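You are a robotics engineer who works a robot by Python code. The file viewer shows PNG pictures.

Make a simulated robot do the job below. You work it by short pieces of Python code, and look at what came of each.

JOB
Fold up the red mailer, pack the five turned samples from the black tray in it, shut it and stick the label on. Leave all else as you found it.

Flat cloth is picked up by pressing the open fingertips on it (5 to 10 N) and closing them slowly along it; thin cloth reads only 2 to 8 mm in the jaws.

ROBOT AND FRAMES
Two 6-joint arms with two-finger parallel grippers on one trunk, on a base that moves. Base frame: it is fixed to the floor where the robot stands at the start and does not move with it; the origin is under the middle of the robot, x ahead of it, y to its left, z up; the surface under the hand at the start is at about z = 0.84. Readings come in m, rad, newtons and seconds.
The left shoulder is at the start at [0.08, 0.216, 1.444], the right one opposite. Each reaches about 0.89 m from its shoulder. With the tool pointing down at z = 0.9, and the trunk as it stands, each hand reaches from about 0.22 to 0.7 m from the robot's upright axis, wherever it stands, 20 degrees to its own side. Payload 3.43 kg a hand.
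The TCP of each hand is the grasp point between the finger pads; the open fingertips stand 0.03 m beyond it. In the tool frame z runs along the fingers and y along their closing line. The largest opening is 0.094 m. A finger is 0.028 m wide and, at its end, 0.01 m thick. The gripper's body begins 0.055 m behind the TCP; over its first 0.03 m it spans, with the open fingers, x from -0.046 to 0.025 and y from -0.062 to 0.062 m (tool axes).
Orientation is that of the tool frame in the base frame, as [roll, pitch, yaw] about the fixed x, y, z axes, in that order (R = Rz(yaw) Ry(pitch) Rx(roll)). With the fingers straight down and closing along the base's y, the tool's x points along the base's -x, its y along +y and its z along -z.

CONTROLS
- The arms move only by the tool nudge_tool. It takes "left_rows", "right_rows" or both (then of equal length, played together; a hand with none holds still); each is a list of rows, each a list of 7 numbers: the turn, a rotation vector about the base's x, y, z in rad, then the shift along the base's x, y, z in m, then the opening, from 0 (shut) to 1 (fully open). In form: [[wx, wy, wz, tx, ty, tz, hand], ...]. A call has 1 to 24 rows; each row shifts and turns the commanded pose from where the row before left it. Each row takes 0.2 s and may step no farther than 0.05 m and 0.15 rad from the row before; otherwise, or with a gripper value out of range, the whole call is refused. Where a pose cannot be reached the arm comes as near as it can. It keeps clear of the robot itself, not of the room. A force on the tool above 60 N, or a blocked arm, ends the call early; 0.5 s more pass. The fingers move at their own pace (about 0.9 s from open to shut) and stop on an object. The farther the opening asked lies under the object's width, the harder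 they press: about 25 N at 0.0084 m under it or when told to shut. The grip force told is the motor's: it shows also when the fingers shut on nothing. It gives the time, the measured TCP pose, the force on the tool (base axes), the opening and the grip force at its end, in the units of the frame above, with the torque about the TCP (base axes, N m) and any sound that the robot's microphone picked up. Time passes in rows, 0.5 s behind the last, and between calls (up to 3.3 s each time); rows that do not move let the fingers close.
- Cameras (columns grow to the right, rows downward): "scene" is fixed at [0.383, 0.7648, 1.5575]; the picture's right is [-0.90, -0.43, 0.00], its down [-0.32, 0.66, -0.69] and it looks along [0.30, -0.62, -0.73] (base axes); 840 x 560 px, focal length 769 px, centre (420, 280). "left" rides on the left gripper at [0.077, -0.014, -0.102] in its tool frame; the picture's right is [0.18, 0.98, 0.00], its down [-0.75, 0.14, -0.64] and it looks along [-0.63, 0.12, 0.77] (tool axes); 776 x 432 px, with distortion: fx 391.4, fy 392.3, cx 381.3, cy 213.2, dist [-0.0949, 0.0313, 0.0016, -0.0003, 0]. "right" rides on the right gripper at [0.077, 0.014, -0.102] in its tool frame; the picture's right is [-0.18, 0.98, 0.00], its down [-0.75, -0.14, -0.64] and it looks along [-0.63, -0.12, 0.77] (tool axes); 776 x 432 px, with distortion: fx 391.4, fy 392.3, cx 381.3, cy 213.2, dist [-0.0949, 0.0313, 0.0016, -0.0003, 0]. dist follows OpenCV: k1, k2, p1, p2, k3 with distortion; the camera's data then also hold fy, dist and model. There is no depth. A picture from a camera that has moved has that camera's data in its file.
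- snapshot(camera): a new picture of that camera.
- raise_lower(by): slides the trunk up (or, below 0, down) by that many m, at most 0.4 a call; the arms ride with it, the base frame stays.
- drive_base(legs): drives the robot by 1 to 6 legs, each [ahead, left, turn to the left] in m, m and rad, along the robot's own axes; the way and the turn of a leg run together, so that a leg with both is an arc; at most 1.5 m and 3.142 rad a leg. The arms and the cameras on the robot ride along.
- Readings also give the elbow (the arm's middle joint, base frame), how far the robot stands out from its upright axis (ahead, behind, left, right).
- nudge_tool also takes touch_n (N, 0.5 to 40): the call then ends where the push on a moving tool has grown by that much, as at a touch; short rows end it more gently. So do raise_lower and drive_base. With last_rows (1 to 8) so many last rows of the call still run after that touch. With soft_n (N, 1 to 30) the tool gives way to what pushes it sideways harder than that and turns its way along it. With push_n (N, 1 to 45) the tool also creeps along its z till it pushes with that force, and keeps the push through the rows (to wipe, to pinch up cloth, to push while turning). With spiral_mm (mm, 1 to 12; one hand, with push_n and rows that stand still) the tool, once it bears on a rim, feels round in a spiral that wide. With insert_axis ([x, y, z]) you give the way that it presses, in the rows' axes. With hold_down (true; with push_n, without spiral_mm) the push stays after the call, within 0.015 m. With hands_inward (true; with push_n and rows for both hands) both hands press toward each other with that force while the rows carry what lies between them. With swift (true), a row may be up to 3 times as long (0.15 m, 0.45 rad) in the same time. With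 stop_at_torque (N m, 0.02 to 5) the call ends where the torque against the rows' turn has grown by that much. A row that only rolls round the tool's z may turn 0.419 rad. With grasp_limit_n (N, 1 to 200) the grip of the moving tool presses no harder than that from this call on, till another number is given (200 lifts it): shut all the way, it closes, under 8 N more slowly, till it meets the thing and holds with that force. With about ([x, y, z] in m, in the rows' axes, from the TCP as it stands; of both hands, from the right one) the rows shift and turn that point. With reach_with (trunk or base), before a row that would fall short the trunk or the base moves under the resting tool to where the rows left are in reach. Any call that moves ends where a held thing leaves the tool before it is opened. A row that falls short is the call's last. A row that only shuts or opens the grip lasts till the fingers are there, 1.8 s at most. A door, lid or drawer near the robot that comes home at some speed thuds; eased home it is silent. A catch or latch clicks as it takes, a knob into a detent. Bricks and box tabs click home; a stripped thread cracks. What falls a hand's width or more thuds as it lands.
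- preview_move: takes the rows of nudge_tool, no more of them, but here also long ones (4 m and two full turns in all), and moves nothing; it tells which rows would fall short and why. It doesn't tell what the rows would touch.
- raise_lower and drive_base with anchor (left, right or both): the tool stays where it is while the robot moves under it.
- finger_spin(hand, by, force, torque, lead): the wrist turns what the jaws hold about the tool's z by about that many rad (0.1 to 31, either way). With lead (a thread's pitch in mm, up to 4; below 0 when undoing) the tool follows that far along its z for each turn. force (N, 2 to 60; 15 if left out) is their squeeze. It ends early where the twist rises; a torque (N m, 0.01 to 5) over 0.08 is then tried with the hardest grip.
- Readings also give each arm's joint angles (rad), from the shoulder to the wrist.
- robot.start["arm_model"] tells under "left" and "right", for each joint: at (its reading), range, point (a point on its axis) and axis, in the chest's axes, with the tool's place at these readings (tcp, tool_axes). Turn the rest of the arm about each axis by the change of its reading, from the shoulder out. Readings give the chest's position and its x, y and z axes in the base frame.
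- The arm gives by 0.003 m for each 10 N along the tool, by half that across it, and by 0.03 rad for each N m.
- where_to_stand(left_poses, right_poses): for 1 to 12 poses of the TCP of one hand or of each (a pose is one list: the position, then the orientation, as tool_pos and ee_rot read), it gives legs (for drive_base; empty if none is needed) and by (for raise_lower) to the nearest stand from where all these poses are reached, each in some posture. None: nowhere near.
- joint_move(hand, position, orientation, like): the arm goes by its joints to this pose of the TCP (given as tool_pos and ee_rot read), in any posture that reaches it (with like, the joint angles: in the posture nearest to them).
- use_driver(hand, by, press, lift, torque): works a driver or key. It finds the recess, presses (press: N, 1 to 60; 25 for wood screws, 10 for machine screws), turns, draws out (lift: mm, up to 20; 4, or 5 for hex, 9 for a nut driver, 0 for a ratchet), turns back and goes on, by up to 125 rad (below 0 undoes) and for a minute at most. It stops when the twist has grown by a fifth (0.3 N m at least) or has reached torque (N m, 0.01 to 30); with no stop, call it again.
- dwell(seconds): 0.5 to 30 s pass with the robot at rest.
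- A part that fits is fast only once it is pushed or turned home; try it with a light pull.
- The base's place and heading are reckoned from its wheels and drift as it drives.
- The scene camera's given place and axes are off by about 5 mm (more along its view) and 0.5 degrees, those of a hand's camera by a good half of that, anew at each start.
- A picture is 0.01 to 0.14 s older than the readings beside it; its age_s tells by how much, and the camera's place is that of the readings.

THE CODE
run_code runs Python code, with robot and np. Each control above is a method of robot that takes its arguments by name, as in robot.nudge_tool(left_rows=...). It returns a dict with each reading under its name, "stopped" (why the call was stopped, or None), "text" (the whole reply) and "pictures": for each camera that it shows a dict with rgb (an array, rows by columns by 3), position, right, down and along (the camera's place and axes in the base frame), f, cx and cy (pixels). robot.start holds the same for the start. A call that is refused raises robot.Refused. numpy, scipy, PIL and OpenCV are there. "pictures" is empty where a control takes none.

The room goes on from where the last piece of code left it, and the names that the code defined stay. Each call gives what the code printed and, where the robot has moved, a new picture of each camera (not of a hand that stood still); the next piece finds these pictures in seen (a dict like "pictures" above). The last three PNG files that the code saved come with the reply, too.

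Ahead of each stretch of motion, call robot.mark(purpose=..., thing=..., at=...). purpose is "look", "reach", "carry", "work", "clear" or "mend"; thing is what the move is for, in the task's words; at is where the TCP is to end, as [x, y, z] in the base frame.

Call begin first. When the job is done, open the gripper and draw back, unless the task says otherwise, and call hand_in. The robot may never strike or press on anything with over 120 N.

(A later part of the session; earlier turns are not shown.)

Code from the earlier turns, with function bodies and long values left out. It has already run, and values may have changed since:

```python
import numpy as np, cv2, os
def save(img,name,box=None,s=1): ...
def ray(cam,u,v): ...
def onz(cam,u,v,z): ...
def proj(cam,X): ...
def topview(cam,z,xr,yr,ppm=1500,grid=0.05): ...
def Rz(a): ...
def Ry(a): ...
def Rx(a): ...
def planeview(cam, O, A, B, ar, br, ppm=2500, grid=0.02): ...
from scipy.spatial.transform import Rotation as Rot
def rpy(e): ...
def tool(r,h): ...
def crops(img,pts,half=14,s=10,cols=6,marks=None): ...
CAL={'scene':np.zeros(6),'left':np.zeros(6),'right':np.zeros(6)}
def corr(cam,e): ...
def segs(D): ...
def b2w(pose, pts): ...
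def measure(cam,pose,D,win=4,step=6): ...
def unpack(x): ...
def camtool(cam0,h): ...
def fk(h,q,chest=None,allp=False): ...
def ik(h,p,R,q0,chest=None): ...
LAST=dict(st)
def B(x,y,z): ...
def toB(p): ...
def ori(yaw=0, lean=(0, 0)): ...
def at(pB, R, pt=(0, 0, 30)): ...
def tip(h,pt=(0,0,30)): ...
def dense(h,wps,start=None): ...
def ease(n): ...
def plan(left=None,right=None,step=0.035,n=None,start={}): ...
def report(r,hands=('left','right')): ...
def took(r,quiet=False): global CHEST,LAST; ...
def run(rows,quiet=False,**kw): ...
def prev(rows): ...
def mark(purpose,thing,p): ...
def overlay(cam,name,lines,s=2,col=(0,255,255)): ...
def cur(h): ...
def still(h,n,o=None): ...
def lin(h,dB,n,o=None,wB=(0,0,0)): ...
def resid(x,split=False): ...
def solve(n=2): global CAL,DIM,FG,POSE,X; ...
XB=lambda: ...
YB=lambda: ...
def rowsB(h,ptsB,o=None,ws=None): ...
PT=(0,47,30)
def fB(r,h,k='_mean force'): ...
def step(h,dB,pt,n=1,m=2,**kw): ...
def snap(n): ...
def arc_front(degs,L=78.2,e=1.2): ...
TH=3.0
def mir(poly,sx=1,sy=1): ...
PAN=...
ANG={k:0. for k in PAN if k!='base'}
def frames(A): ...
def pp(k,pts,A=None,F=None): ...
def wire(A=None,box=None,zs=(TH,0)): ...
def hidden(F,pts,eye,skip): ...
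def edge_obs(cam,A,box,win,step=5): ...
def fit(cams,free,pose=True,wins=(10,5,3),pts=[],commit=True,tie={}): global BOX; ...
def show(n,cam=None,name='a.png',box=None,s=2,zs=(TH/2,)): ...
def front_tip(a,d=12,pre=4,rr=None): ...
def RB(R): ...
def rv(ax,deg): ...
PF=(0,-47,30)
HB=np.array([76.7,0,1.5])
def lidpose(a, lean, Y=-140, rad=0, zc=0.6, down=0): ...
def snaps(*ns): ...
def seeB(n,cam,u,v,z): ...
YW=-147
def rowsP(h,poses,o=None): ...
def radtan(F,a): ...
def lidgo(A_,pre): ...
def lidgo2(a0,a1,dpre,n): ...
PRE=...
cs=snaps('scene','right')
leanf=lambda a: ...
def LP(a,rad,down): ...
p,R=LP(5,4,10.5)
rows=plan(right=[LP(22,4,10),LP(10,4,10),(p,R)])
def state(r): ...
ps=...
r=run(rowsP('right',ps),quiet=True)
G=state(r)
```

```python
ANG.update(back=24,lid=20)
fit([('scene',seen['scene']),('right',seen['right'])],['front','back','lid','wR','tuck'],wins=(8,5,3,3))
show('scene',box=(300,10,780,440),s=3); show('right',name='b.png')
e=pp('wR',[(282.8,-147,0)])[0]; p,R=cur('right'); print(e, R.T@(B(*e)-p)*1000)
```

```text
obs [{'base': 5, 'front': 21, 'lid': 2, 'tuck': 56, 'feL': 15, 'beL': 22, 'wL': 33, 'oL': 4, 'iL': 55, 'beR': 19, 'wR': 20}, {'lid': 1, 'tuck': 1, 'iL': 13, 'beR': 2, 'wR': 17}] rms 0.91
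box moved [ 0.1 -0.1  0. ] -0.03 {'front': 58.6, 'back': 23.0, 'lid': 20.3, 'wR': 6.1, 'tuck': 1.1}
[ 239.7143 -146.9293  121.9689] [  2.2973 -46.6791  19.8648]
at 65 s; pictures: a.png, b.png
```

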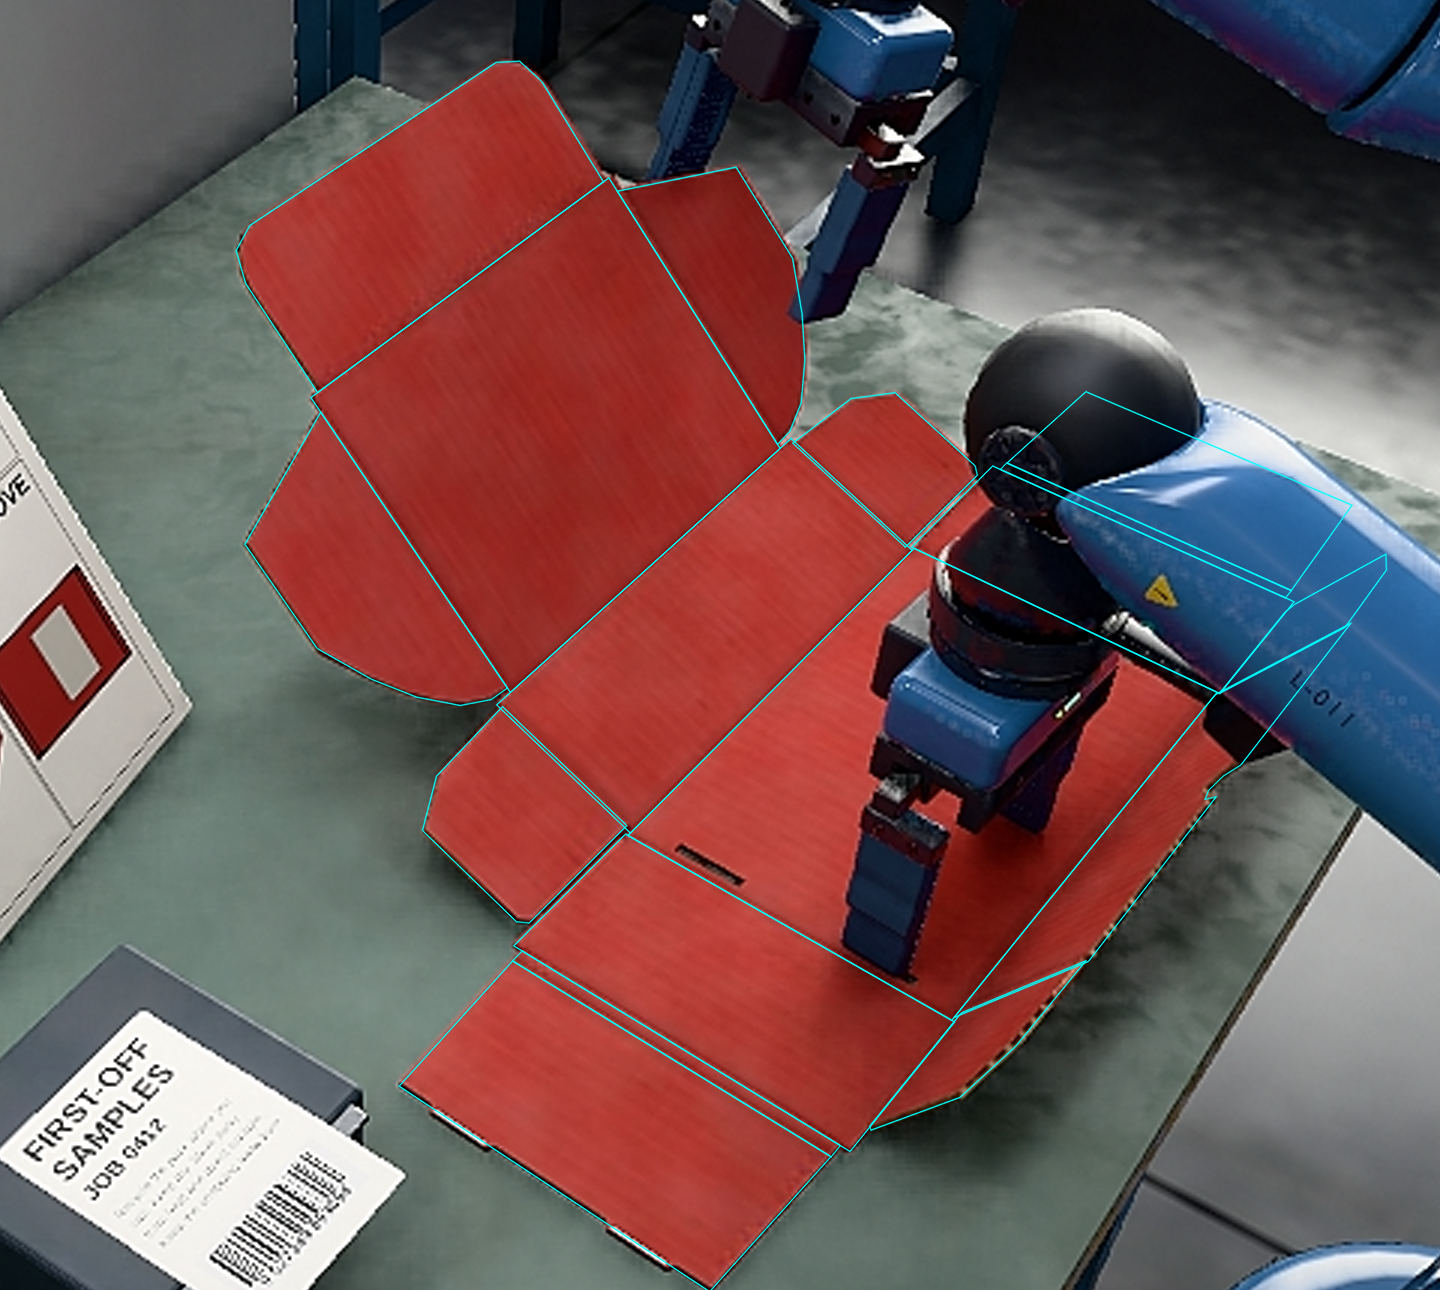

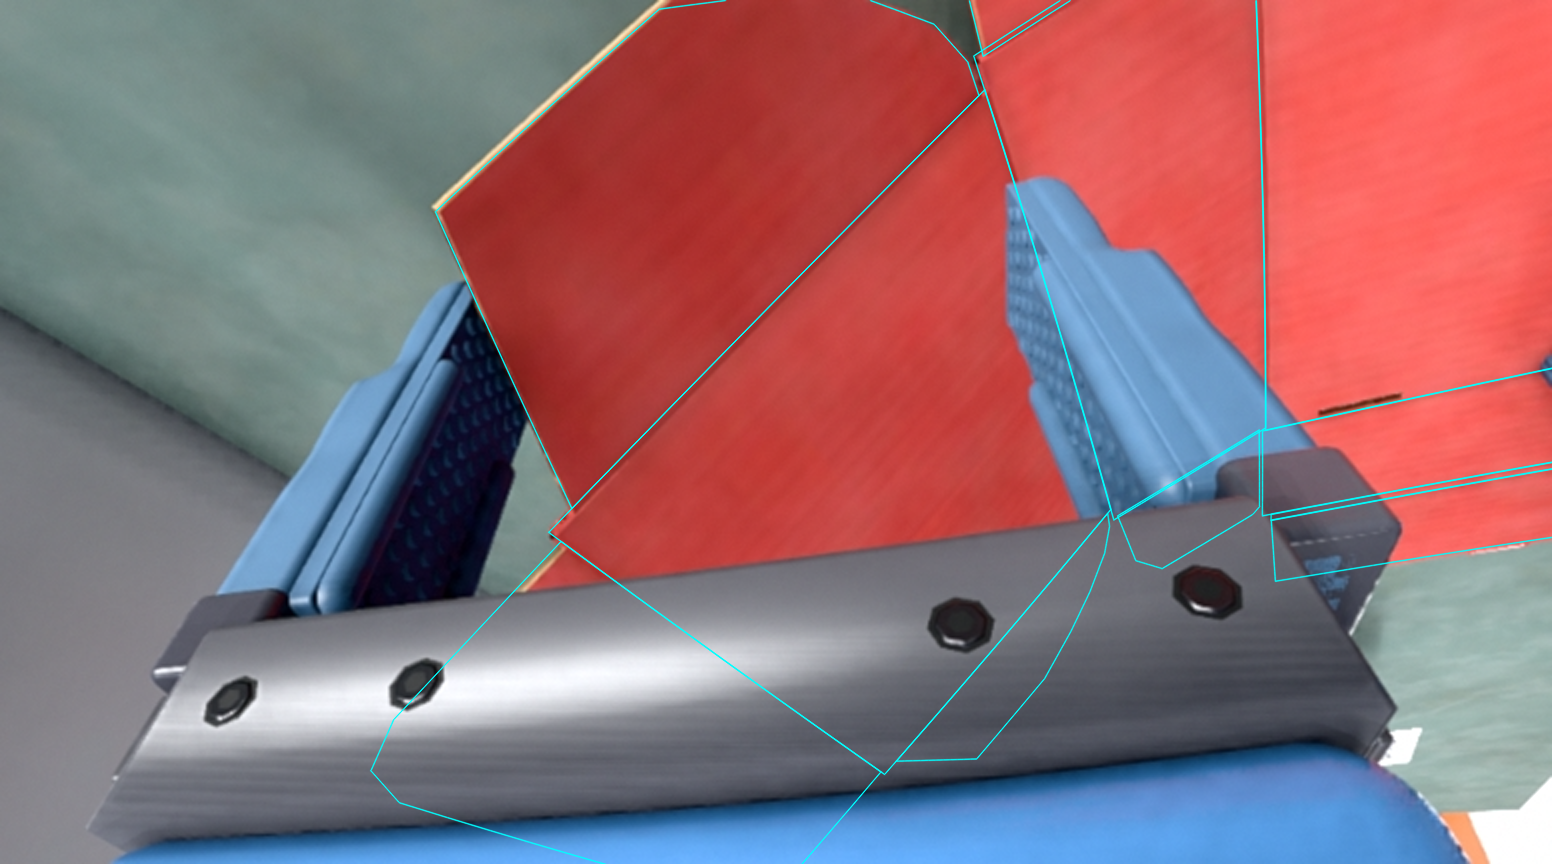

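```python
mark('work','red mailer: back wall',LP(95,0,22)[0])
ps=[LP(38,-4,15),LP(38.5,-2.5,11.5),LP(41,-1.8,10),LP(46,-1.8,10),LP(52,-1.8,10),LP(58,-1.8,10.5),LP(62,-1.8,11),LP(62,-1.8,11),LP(62,-1.8,11)]
r=run(rowsP('right',ps),quiet=True); G=state(r)
ANG.update(back=52,lid=14); cs=snaps('scene','right'); fit(cs,['back','lid','wR'],wins=(8,5,3,3))
e=pp('wR',[(282.8,-147,0)])[0]; p,R=cur('right'); print(e, R.T@(B(*e)-p)*1000)
```

```text
tip [ 177.4 -141.3  172.6] ang 59.5 r 198.6 F [ 2.93 -1.93  3.07] lid frame [ 4.13 -1.93 -0.97] None
obs [{'base': 5, 'front': 21, 'lid': 2, 'tuck': 23, 'feL': 10, 'beL': 23, 'wL': 33, 'oL': 4, 'iL': 55, 'beR': 15, 'wR': 16}, {'lid': 4, 'tuck': 1, 'beL': 9, 'wL': 4, 'wR': 16}] rms 1.03
box moved [ 0.  -0.1  0. ] 0.03 {'back': 46.8, 'lid': 21.7, 'wR': 6.7}
[ 174.1558 -146.9003  178.6616] [  3.9945 -46.8878  22.1647]
at 67 s; pictures: scene, right
```

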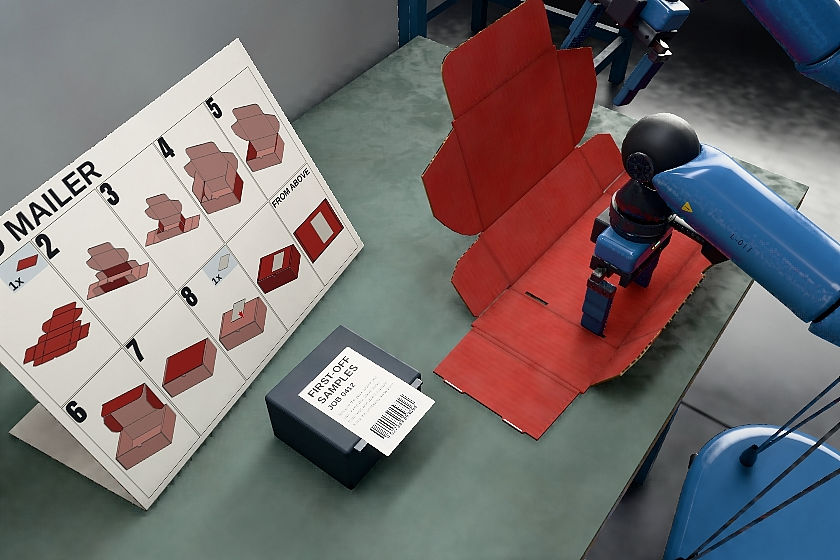

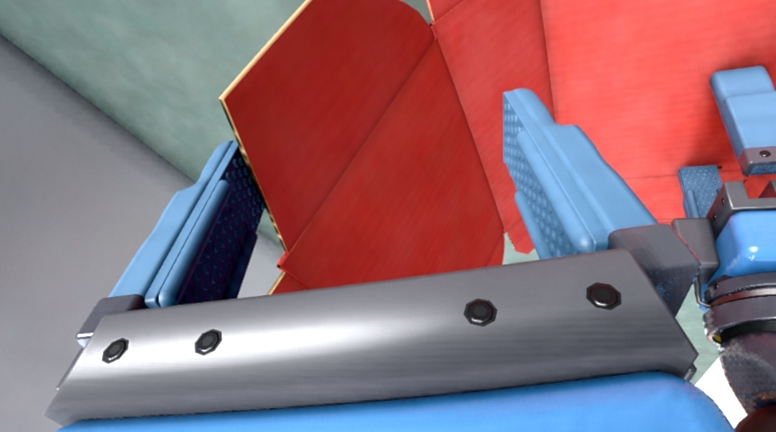

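```python
leanf=lambda a: float(np.interp(a,[0,8,20,45,62,75,90,100,120],[-3,-3,0,9,16.48,19,23,24,20]))
ps=[LP(62,-1.8,11),LP(64,-0.5,10.5),LP(69,-0.5,10.5),LP(76,-0.5,12),LP(84,0,15),LP(91,0,19),LP(96,0,22),LP(99,0,24),LP(99,0,24),LP(99,0,24)]
rows=rowsP('right',ps); prev(rows)
mark('work','red mailer: back wall',ps[-1][0])
r=run(rows,quiet=True); G=state(r)
ANG.update(back=88,lid=17,wR=5); cs=snaps('scene','right'); fit(cs,['back','lid','wR'],wins=(8,5,3,3))
e=pp('wR',[(282.8,-147,0)])[0]; p,R=cur('right'); print(e, R.T@(B(*e)-p)*1000)
show('scene',cs[0][1],box=(300,0,780,440),s=3)
```

```text
preview: every row is in reach
tip [  56.3 -137.2  186.1] ang 96.3 r 185.8 F [ 0.72 -0.35  1.55] lid frame [ 1.46 -0.35 -0.89] None
obs [{'base': 5, 'front': 21, 'lid': 9, 'tuck': 24, 'feL': 13, 'beL': 21, 'wL': 29, 'oL': 6, 'iL': 55, 'wR': 16}, {'front': 21, 'lid': 4, 'beL': 9, 'oL': 4, 'sL': 4, 'iL': 17, 'feR': 2, 'beR': 2, 'wR': 22}] rms 1.21
box moved [ 0.  -0.2  0. ] 0.03 {'back': 86.1, 'lid': 18.5, 'wR': 4.5}
[  48.1816 -146.9934  202.8711] [  3.444  -47.0077   9.2292]
at 69 s; pictures: scene, right, a.png
```

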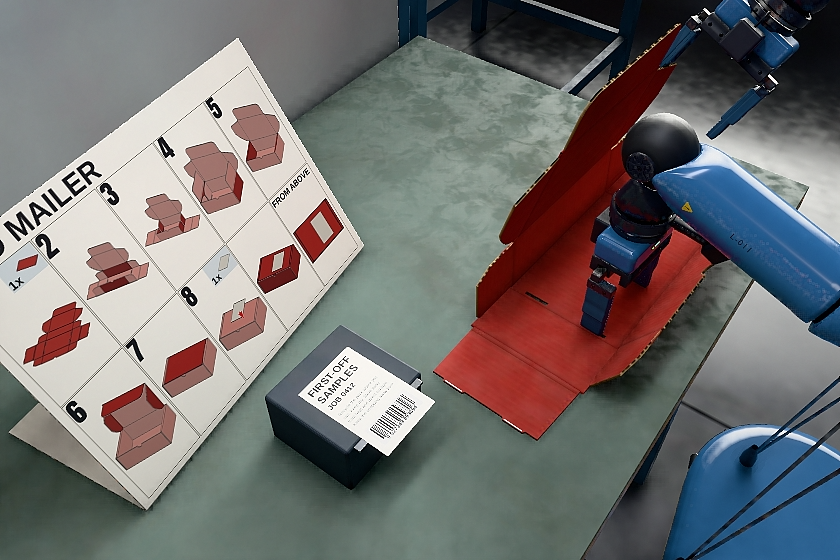

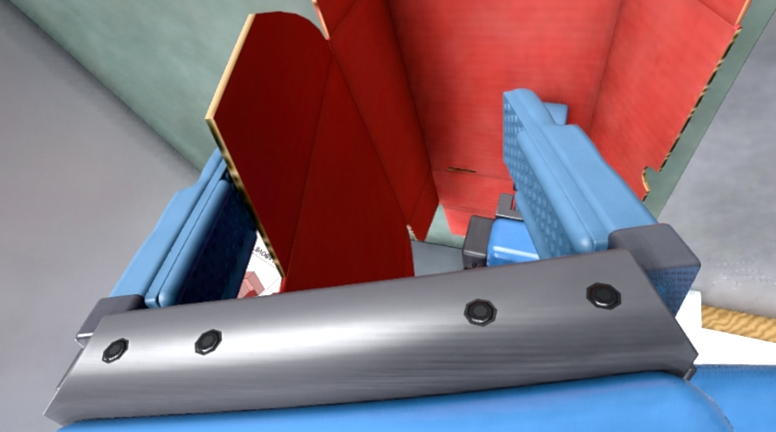

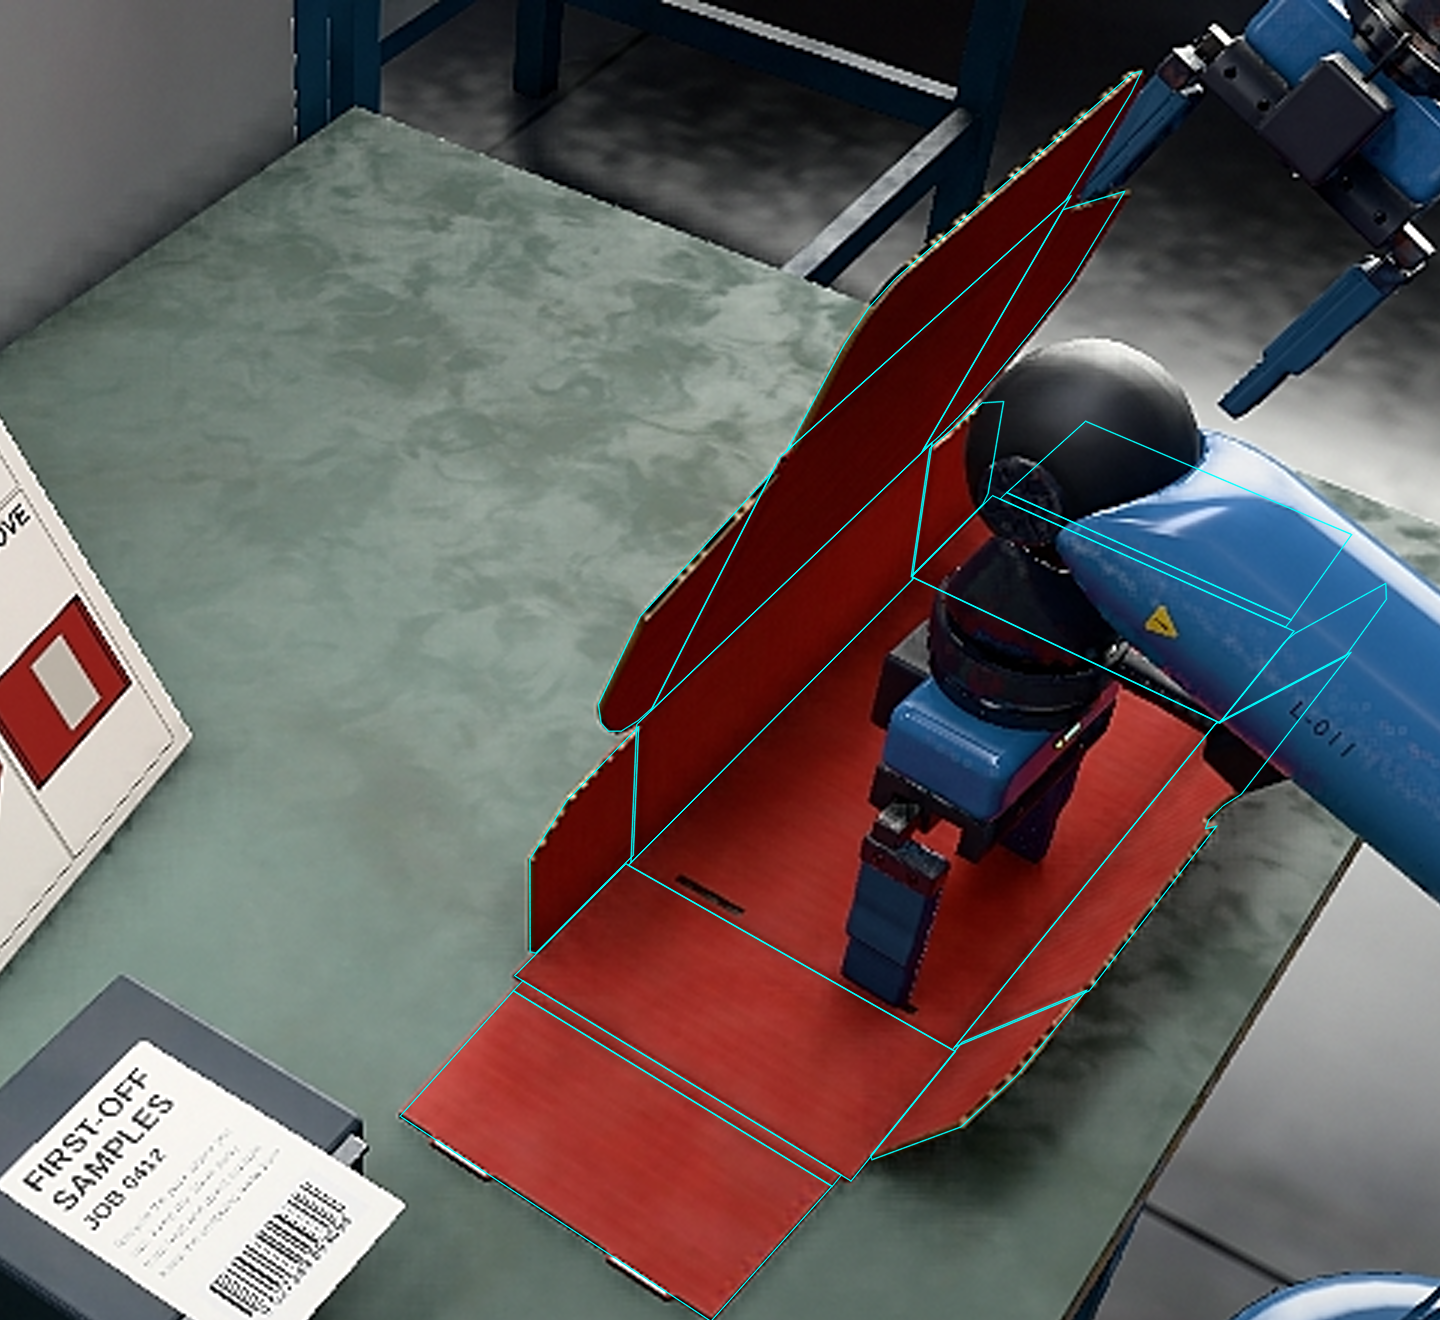

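```python
wl=[at((-42,66,14),ori(0)),at((-45,130,22),ori(-20)),at((-38,205,22),ori(-60)),at((-8,248,9),ori(-90))]
rows=plan(left=wl,step=0.04); prev(rows)
mark('reach','red mailer: left side panel',wl[-1][0])
r=run(rows,quiet=True); print(r['stopped'])
mark('work','red mailer: hold the left side panel down',at((-8,248,3),ori(-90))[0])
r=run(still('left',5),push_n=25,hold_down=True)
cs=snaps('scene','right','left'); fit(cs,['back','lid','wR','front'],wins=(8,5,3,3))
e=pp('wR',[(282.8,-147,0)])[0]; p,R=cur('right'); print(e, R.T@(B(*e)-p)*1000)
show('left',cs[2][1])
```

```text
preview: every row is in reach
None
stopped: None | clock 73.2
left tipB [ -9.3 247.9   2.6] zB [ 0.001  0.001 -1.   ] yB [1.    0.01  0.001] F_B [-2.8 -2.2 25.8] T_B [-0.09  0.29  0.18] open 0.094 grip 0.0
right tipB [  12.5 -134.6  167.1] zB [ 0.396  0.322 -0.86 ] yB [-0.917  0.083 -0.391] F_B [ 1.2 -0.6 -0.9] T_B [-0.01 -0.02 -0.01] open 0.0937 grip 0.1
  > left_mean force: [-2.72, -1.5, 21.46]
  > left_still pressing with: 25
  > right_mean force: [0.01, 0.21, 0.04]
  > left joints allow a turn about the tool's z of: [1.047, -4.887]
obs [{'front': 6, 'lid': 3, 'tuck': 4, 'beL': 4, 'sL': 1, 'iL': 4, 'feR': 3, 'wR': 2, 'iR': 2}, {'base': 1, 'front': 1, 'back': 1, 'lid': 1, 'beL': 3, 'oL': 4, 'sL': 2, 'iL': 6, 'wR': 9}, {'sL': 2, 'iL': 1}] rms 2.43
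box moved [6.9 1.3 0. ] -0.64 {'back': 95.4, 'lid': 6.0, 'wR': -3.3, 'front': 53.2}
[  47.8565 -146.8461  205.4931] [  0.4675 -53.1974   9.3707]
at 73 s; pictures: scene, left, a.png
```

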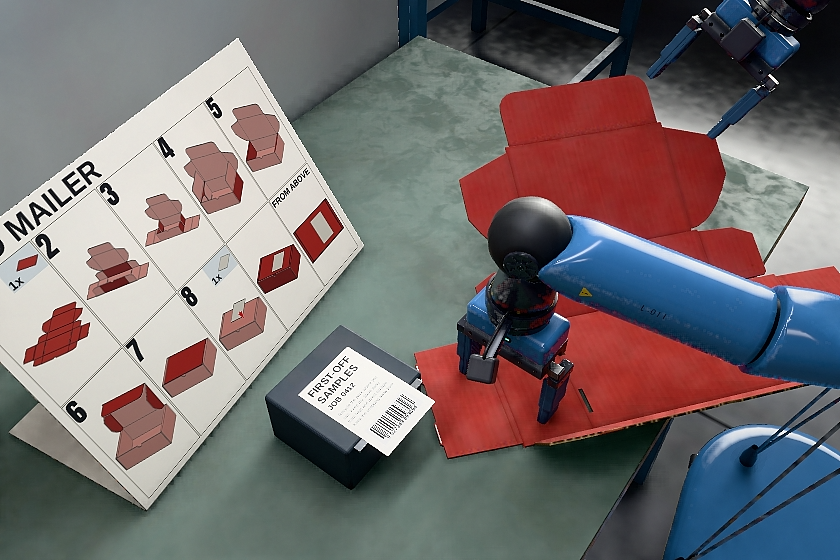

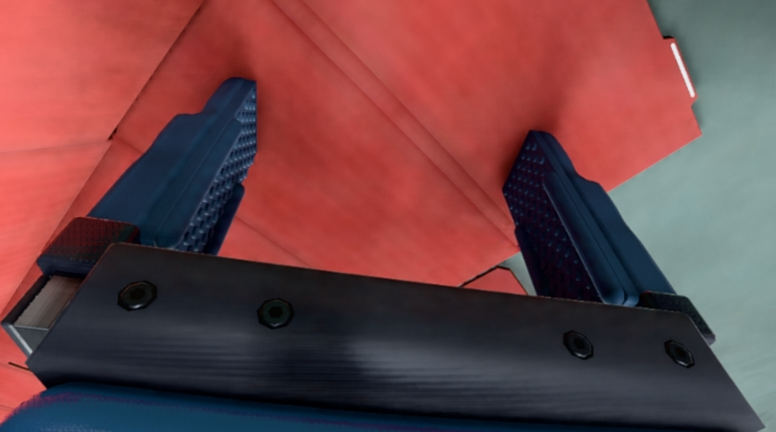

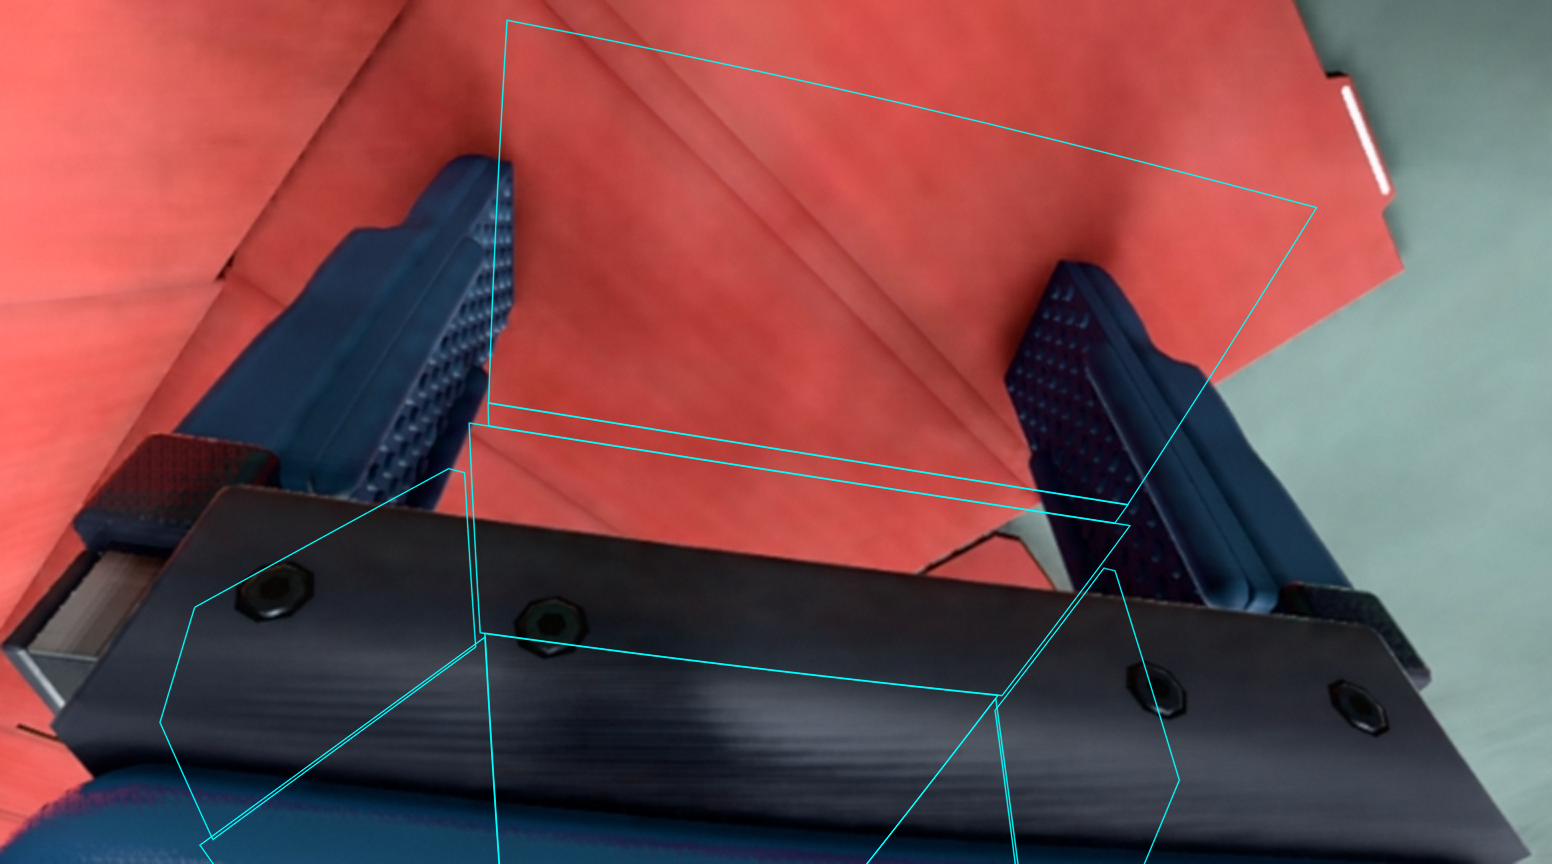

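```python
BOX_good=np.array([0.4625,0.0342,0.84,-0.231])
sc=corr(seen['scene'],CAL['scene'])
a_=onz(sc,415,353,0.843); b_=onz(sc,447,458,0.843); d=(a_-b_); yaw=np.arctan2(d[1],d[0]); print(np.linalg.norm(d),np.degrees(yaw))
BOX=np.r_[((a_+b_)/2-Rz(yaw)[:,1]*0.2791)[:2],0.84,yaw]; print(BOX)
ANG.update(back=33,lid=3,wR=0,front=58.5,tuck=0)
fit([('scene',seen['scene']),('left',seen['left'])],['back','lid','wR','front','tuck'],wins=(10,8,5,3,3))
print(BOX,np.degrees(BOX[3])); show('scene',box=(380,40,840,500),s=3)
print(tip('left',(0,52,30)),tip('left',(0,-52,30)),tip('right',PF),tip('right',PT))
for uv in((808,187),(680,403),(600,530),(420,38),(590,100)): print(onz(sc,*uv,0.84).round(3))
```

```text
0.14111195096847612 -50.0419107825134
[ 0.3656  0.1504  0.84   -0.8734]
obs [{'front': 23, 'lid': 2, 'tuck': 52, 'feL': 11, 'beL': 4, 'wL': 26, 'oL': 5, 'sL': 1, 'iL': 46, 'beR': 23, 'wR': 33, 'oR': 2, 'iR': 14}, {'beL': 2, 'oL': 2, 'iL': 12}] rms 0.7
box moved [3.9 1.1 0. ] 0.71 {'back': 25.8, 'lid': 7.1, 'wR': 2.7, 'front': 58.0, 'tuck': -0.7}
[ 0.3689  0.1481  0.84   -0.8609] -49.32695646699653
[ 35.9944 222.5683   2.6106] [-47.3901 160.4152   2.513 ] [274.4925 -82.3396 185.4861] [ 200.3057 -126.8308  148.705 ]
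[ 0.252 -0.239  0.84 ]
[0.331 0.207 0.84 ]
[0.367 0.388 0.84 ]
[ 0.93  -0.362  0.84 ]
[ 0.598 -0.31   0.84 ]
at 73 s; pictures: a.png
```

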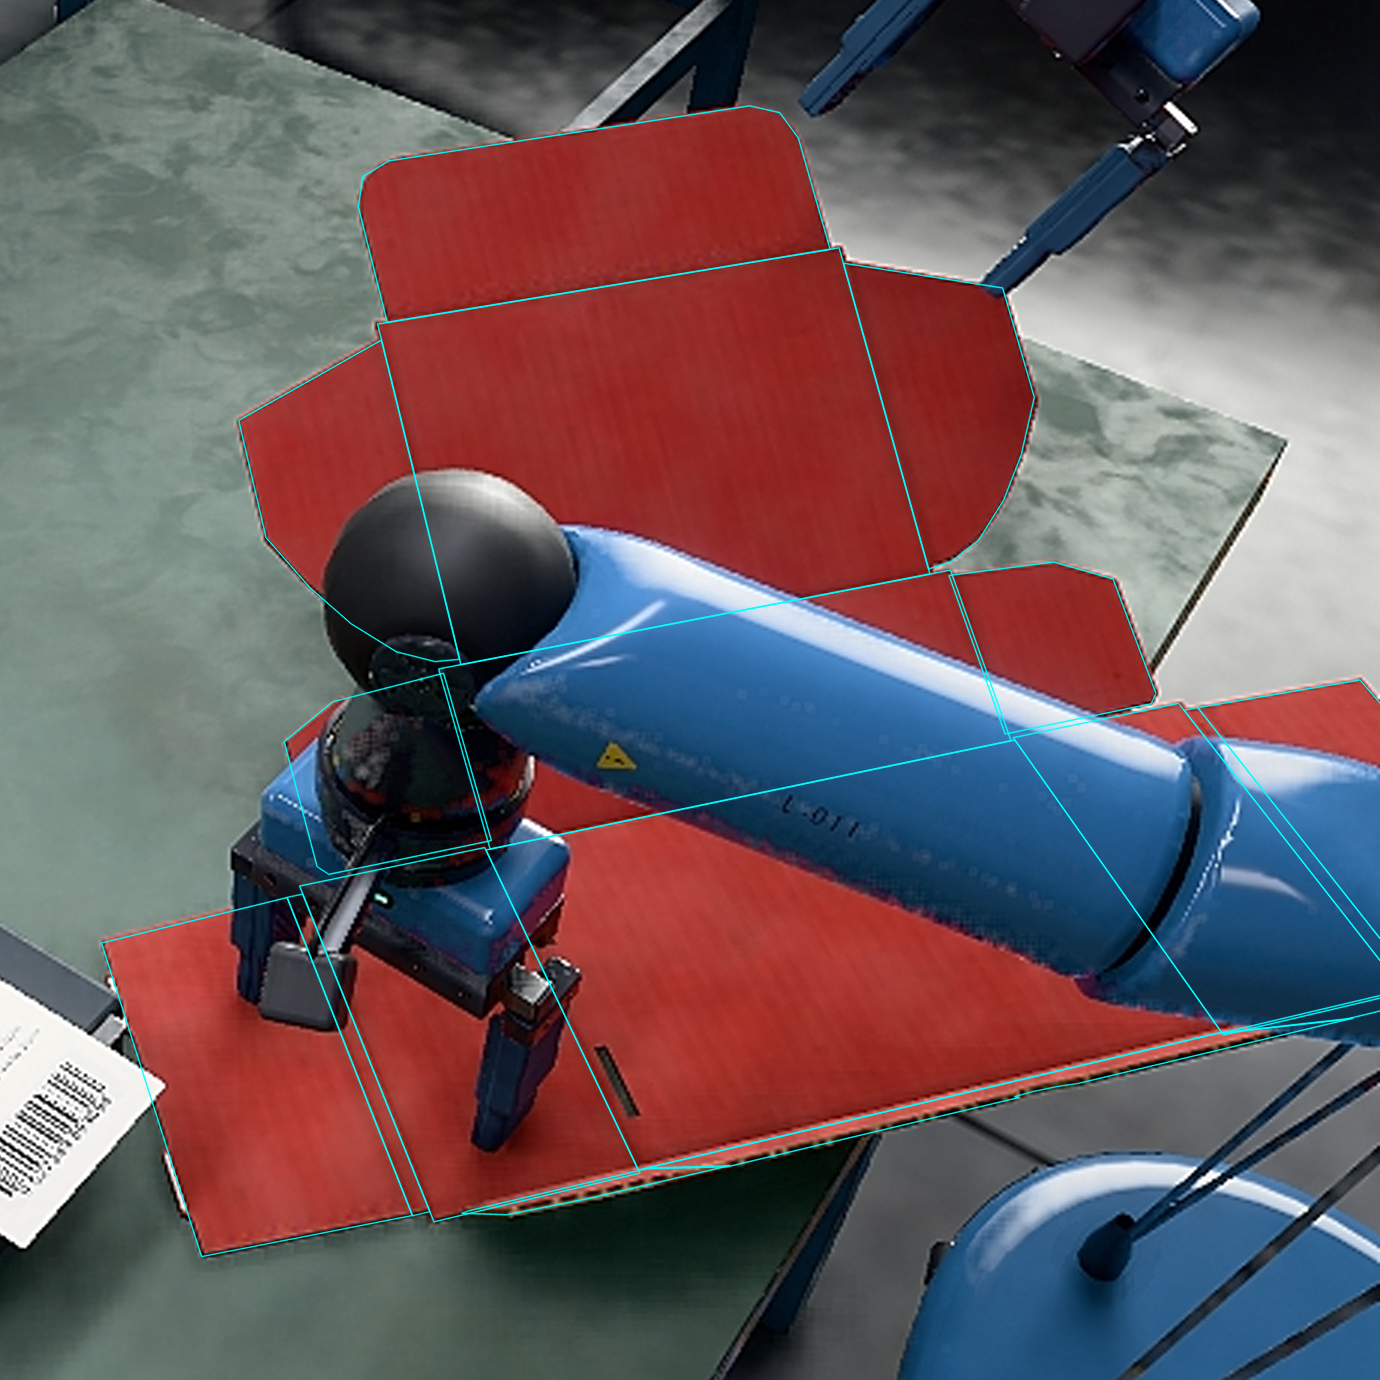

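```python
def inbox(box,f):
    global BOX
    old=BOX; BOX=np.array(box,float)
    try: return f()
    finally: BOX=old
BOX_T=np.array([0.478,0.018,0.84,np.radians(-12)])
def frontgrip(back=0,Y=70,a=58):
    a_=np.radians(a); r_=78+back
    return at((-76.7-r_*np.cos(a_),Y,1.5+r_*np.sin(a_)),ori(-90,(-(90-a),0)),(0,0,0))
p0,Rl=cur('left')
wl=[(p0+[0,0,0.035],Rl,0.95),(*at((-60,165,100),ori(-75,(-12,0))),0.7),(*frontgrip(52,85),0.45),(*frontgrip(25),0.42),(*frontgrip(3),0.42)]
wr=[(cur('right')[0]+[0.03,-0.03,0.03],cur('right')[1]),inbox(BOX_T,lambda: at((215,-185,205),ori(70.6,(-18,-8)),PF))]
rows=plan(left=wl,right=wr,step=0.03); prev(rows); print(len(rows['left_rows']))
# carry
def boxlerp(t): return BOX+(BOX_T-BOX)*t
wc=[inbox(boxlerp(t),lambda: frontgrip(3)) for t in(0.25,0.5,0.75,1)]
q=LAST['left_joint angles']
for p,R in [w[:2] for w in wl]+wc:
    q,e=ik('left',p,R,q); print(p.round(3),q.round(2),round(e*1000,1))
for t in np.linspace(0,1,5): print(b2w(boxlerp(t),[(70,282),(-70,282),(-70,-282),(70,-282)])[:,:2].round(3).tolist(), b2w(boxlerp(t),pp('tuck',[(375,-100,0),(375,100,0)])).round(3).tolist())
print(wr[-1][0])
```

```text
preview: left hand would fall short: row 12, 13 (row 12: the arm would meet the robot's body; short by 0.008 m and 0.017 rad; the last pose is in reach with the trunk moved by -0.05 m; with reach_with the robot looks for a place from which the rows are in reach)
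14
[0.51  0.277 0.908] [ 0.14  0.25  0.    1.65  0.   -1.9  -1.93] 0.0
[0.451 0.306 0.969] [ 0.34  0.1   0.    2.02  0.22 -2.01 -2.4 ] 7.6
[0.338 0.314 0.952] [ 0.76 -0.21  0.    2.22  0.61 -1.97 -2.94] 0.0
[0.336 0.293 0.929] [ 0.71 -0.28  0.    2.2   0.59 -1.87 -2.95] 0.0
[0.344 0.284 0.91 ] [ 0.66 -0.29  0.    2.15  0.57 -1.79 -2.94] 0.0
[0.35  0.246 0.91 ] [ 0.49 -0.38  0.    2.22  0.51 -1.6  -2.68] 0.0
[0.356 0.204 0.91 ] [ 0.24 -0.46  0.    2.26  0.39 -1.4  -2.33] 0.0
[0.365 0.159 0.91 ] [-0.09 -0.47  0.    2.27  0.16 -1.27 -1.86] 0.0
[0.376 0.111 0.91 ] [-0.4  -0.4   0.    2.23 -0.1  -1.28 -1.38] 0.0
[[0.628, 0.279], [0.537, 0.385], [0.109, 0.017], [0.201, -0.089]] [[0.51, -0.17, 0.993], [0.662, -0.04, 0.993]]
[[0.631, 0.287], [0.524, 0.377], [0.161, -0.055], [0.269, -0.145]] [[0.587, -0.175, 0.993], [0.716, -0.022, 0.993]]
[[0.627, 0.29], [0.507, 0.361], [0.219, -0.124], [0.34, -0.195]] [[0.659, -0.173, 0.993], [0.761, -0.001, 0.993]]
[[0.619, 0.288], [0.488, 0.339], [0.283, -0.187], [0.413, -0.238]] [[0.725, -0.164, 0.993], [0.798, 0.022, 0.993]]
[[0.605, 0.279], [0.468, 0.308], [0.351, -0.243], [0.488, -0.272]] [[0.783, -0.149, 0.993], [0.825, 0.046, 0.993]]
[ 0.6018 -0.1849  1.0617]
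at 73 s; pictures: scene
```

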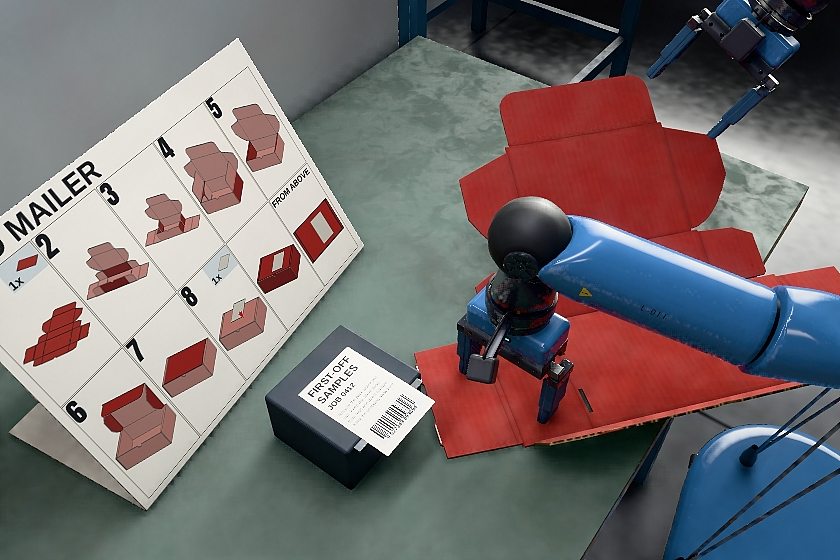

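```python
def frontgrip(back=0,Y=80,a=68,lean=14):
    a_=np.radians(a); R=ori(-90,(-lean,0))
    return at((-76.7-76*np.cos(a_),Y,1.5+76*np.sin(a_)),R,(0,0,back))
wl=[(p0+[0,0,0.03],Rl,0.95),(*at((-55,160,88),ori(-72,(-12,0))),0.8),(*frontgrip(44,92),0.6),(*frontgrip(22),0.55),(*frontgrip(0),0.55)]
rows=plan(left=wl,right=wr,step=0.03); prev(rows); print(len(rows['left_rows']))
wc=[inbox(boxlerp(t),lambda: frontgrip(0)) for t in(0.25,0.5,0.75,1)]
prev(plan(left=wl+wc,right=wr+[wr[-1]],n=22))
q=LAST['left_joint angles']
for p,R in [w[:2] for w in wl]+wc:
    q,e=ik('left',p,R,q); print(p.round(3),q.round(2),round(e*1000,1))
# simple clearance check of the gripper against the panels
def gripper_pts(o,h):
    o=o*47; P_=[]
    def boxp(x,y,z,d=7):
        g=[np.linspace(a,b,max(2,int(abs(b-a)/d)+1)) for a,b in(x,y,z)]
        G=np.stack(np.meshgrid(*g,indexing='ij'),-1); m=np.zeros(G.shape[:3],bool); m[[0,-1]]=m[:,[0,-1]]=m[:,:,[0,-1]]=True
        return G[m]
    parts={}
    for s in(1,-1):
        parts['finger%+d'%s]=np.vstack([boxp((-14,14),(s*o,s*(o+10)),(2,30),4),boxp((-14,14),(s*o,s*(o+15)),(-41,2),5),boxp((-14,14),(s*o,s*(o+17)),(-55,-41),5)])
    parts['body']=np.vstack([boxp((-25,25),(-52,52),(-105,-55)),boxp((-47,-25),(-22,22),(-100,-55))])
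    th=np.linspace(0,2*np.pi,30)
    parts['wrist']=np.array([(r_*np.cos(t),r_*np.sin(t),z) for z,r_ in((-110,42),(-120,42),(-130,42),(-140,40),(-155,38),(-170,38),(-185,44),(-205,48),(-225,44),(-245,28)) for t in th])
    cy=-14 if h=='left' else 14
    parts['camera']=np.vstack([boxp((62,105),(cy-20,cy+20),(-132,-88)),boxp((40,80),(cy/2-8,cy/2+8),(-130,-115))])
    return parts
from matplotlib.path import Path as MPath
def pdist(k,Q,F):
    q=(Q-F[k][1])@F[k][0]; poly=np.array(PAN[k][3],float); ins=MPath(poly).contains_points(q[:,:2]); d2=np.full(len(q),1e9)
    for i in range(len(poly)):
        a,b=poly[i],poly[(i+1)%len(poly)]; t=np.clip((q[:,:2]-a)@(b-a)/((b-a)@(b-a)),0,1); d2=np.minimum(d2,np.linalg.norm(q[:,:2]-a-t[:,None]*(b-a),axis=1))
    d2[ins]=0; return np.hypot(d2,q[:,2]-TH/2)-TH/2
def clear(h,p,R,o,A=None,thr=8,skip=()):
    F=frames(A or ANG); out={}
    for n,G in gripper_pts(o,h).items():
        Q=toB(p+G@R.T/1000)
        if Q[:,2].min()<thr-4: out[n+'/table']=round(float(Q[:,2].min()),1)
        for k in PAN:
            if k in skip: continue
            d=pdist(k,Q,F).min()
            if d<thr: out[n+'/'+k]=round(float(d),1)
    return out
def sim(h,rows,start=None):
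    p,R=start or cur(h); out=[]
    for w in rows[h+'_rows']:
        p=p+np.array(w[3:6]); R=Rot.from_rotvec(w[:3]).as_matrix()@R; out.append((p,R,w[6]))
    return out
for i,(p,R,o) in enumerate(sim('left',rows)): print(i,clear('left',p,R,o))
```

```text
preview: every row is in reach
12
preview: every row is in reach
[0.51  0.277 0.903] [ 0.14  0.25  0.    1.64  0.   -1.89 -1.93] 0.0
[0.45  0.299 0.957] [ 0.32  0.09  0.    2.    0.22 -2.01 -2.34] 0.8
[0.363 0.296 0.955] [ 0.44 -0.14  0.    2.24  0.26 -2.01 -2.74] 3.5
[0.358 0.284 0.933] [ 0.41 -0.19  0.    2.22  0.25 -1.95 -2.73] 0.0
[0.361 0.28  0.912] [ 0.39 -0.2   0.    2.16  0.24 -1.88 -2.74] 0.0
[0.367 0.244 0.912] [ 0.24 -0.24  0.    2.19  0.2  -1.81 -2.45] 0.0
[0.374 0.206 0.912] [ 0.06 -0.25  0.    2.2   0.14 -1.75 -2.13] 0.0
[0.382 0.163 0.912] [-0.13 -0.23  0.    2.19  0.06 -1.72 -1.8 ] 0.0
[0.392 0.118 0.912] [-0.31 -0.18  0.    2.14 -0.02 -1.72 -1.47] 0.0
Traceback (most recent call last):
  File "code42", line 28, in <module>
    from matplotlib.path import Path as MPath
ModuleNotFoundError: No module named 'matplotlib'
at 73 s; pictures: scene
```

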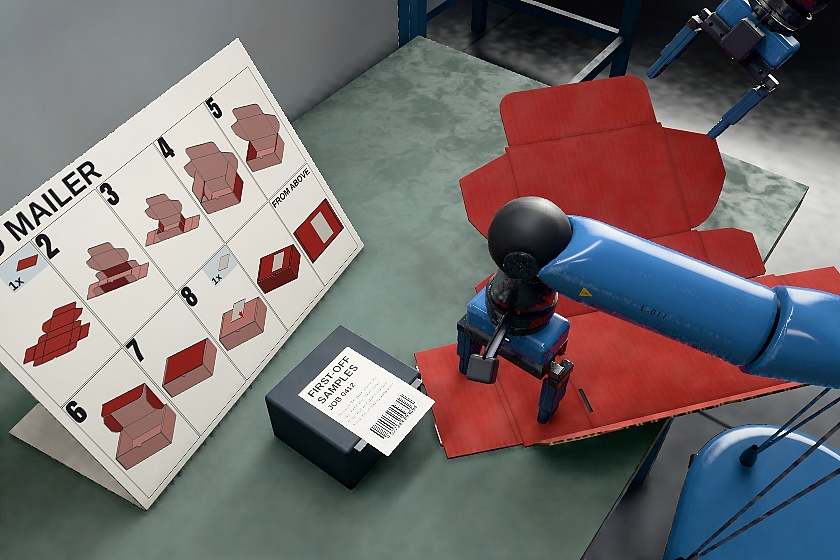

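```python
def pdist(k,Q,F):
    q=(Q-F[k][1])@F[k][0]; poly=np.array(PAN[k][3],float); ins=np.zeros(len(q),bool); d2=np.full(len(q),1e9)
    for i in range(len(poly)):
        a,b=poly[i],poly[(i+1)%len(poly)]; t=np.clip((q[:,:2]-a)@(b-a)/((b-a)@(b-a)),0,1); d2=np.minimum(d2,np.linalg.norm(q[:,:2]-a-t[:,None]*(b-a),axis=1))
        if a[1]!=b[1]: ins^=((a[1]>q[:,1])!=(b[1]>q[:,1]))&(q[:,0]<(b[0]-a[0])*(q[:,1]-a[1])/(b[1]-a[1])+a[0])
    d2[ins]=0; return np.hypot(d2,q[:,2]-TH/2)-TH/2
def clear(h,p,R,o,A=None,thr=8,skip=()):
    F=frames(A or ANG); out={}
    for n,G in gripper_pts(o,h).items():
        Q=toB(p+G@R.T/1000)
        if Q[:,2].min()<thr-4: out[n+'/table']=round(float(Q[:,2].min()),1)
        for k in PAN:
            if k in skip: continue
            d=pdist(k,Q,F).min()
            if d<thr: out[n+'/'+k]=round(float(d),1)
    return out
def sim(h,rows,start=None):
    p,R=start or cur(h); out=[]
    for w in rows[h+'_rows']:
        p=p+np.array(w[3:6]); R=Rot.from_rotvec(w[:3]).as_matrix()@R; out.append((p,R,w[6]))
    return out
wl=[(p0+[0,0,0.035],Rl,0.95),(*at((-50,165,88),ori(-72,(-12,0))),0.8),(*frontgrip(48,92),0.6),(*frontgrip(22),0.55),(*frontgrip(0),0.55)]
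rows=plan(left=wl,right=wr,step=0.03); prev(rows)
for i,(p,R,o) in enumerate(sim('left',rows)): print(i,clear('left',p,R,o))
for i,(p,R,o) in enumerate(sim('right',rows)): print(i,clear('right',p,R,o,thr=15))
```

```text
preview: every row is in reach
0 {}
1 {}
2 {}
3 {}
4 {}
5 {}
6 {}
7 {}
8 {}
9 {}
10 {}
11 {}
0 {}
1 {}
2 {}
3 {}
4 {}
5 {}
6 {}
7 {}
8 {}
9 {}
10 {}
11 {}
at 73 s; pictures: scene
```

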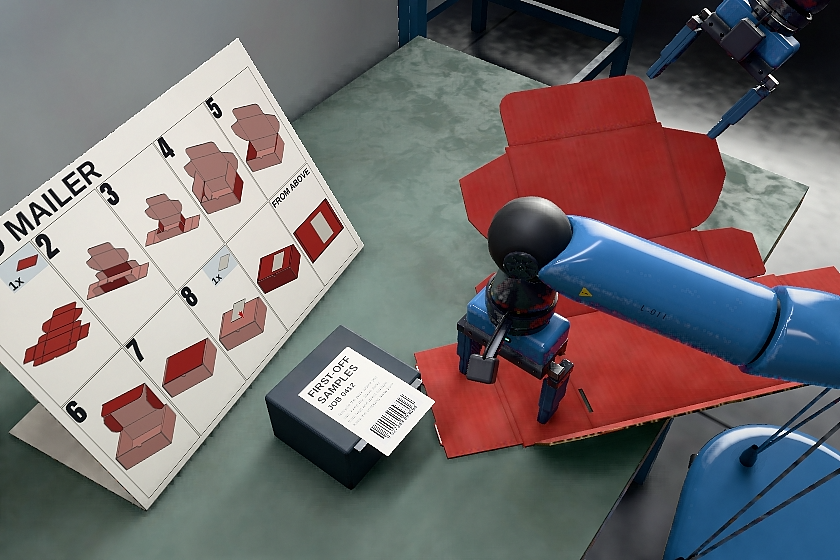

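```python
wr=[(cur('right')[0]+[0.03,-0.02,0.025],cur('right')[1]),inbox(BOX_T,lambda: at((215,-185,218),ori(70.6,(-18,-8)),PF))]
for t in np.linspace(0,1,9): print(inbox(boxlerp(t),lambda: clear('right',*wr[-1],1,thr=25)),end=' ')
rows=plan(left=wl,right=wr,step=0.03); prev(rows)
mark('mend','red mailer: front wall, to bring the blank back',wl[-1][0])
r=run(rows,quiet=True); print(r['stopped'])
cs=snaps('scene','left'); fit(cs,['back','lid','front'],wins=(6,4,3))
p,R=cur('left'); print(R.T@(B(*pp('front',[(-154.9,80,1.5)])[0])-p)*1000)
```

```text
{} {} {} {} {} {} {} {} {} preview: every row is in reach
None
obs [{'front': 8, 'back': 3, 'lid': 2, 'tuck': 51, 'feL': 10, 'beL': 22, 'wL': 34, 'oL': 8, 'iL': 52, 'beR': 26, 'wR': 34, 'oR': 2, 'iR': 14}, {'wR': 2}] rms 0.92
box moved [-0.1  0.   0. ] 0.01 {'back': 26.1, 'lid': 6.6, 'front': 58.0}
[ -1.4839 -10.9803 -10.2857]
at 77 s; pictures: scene, right, left
```

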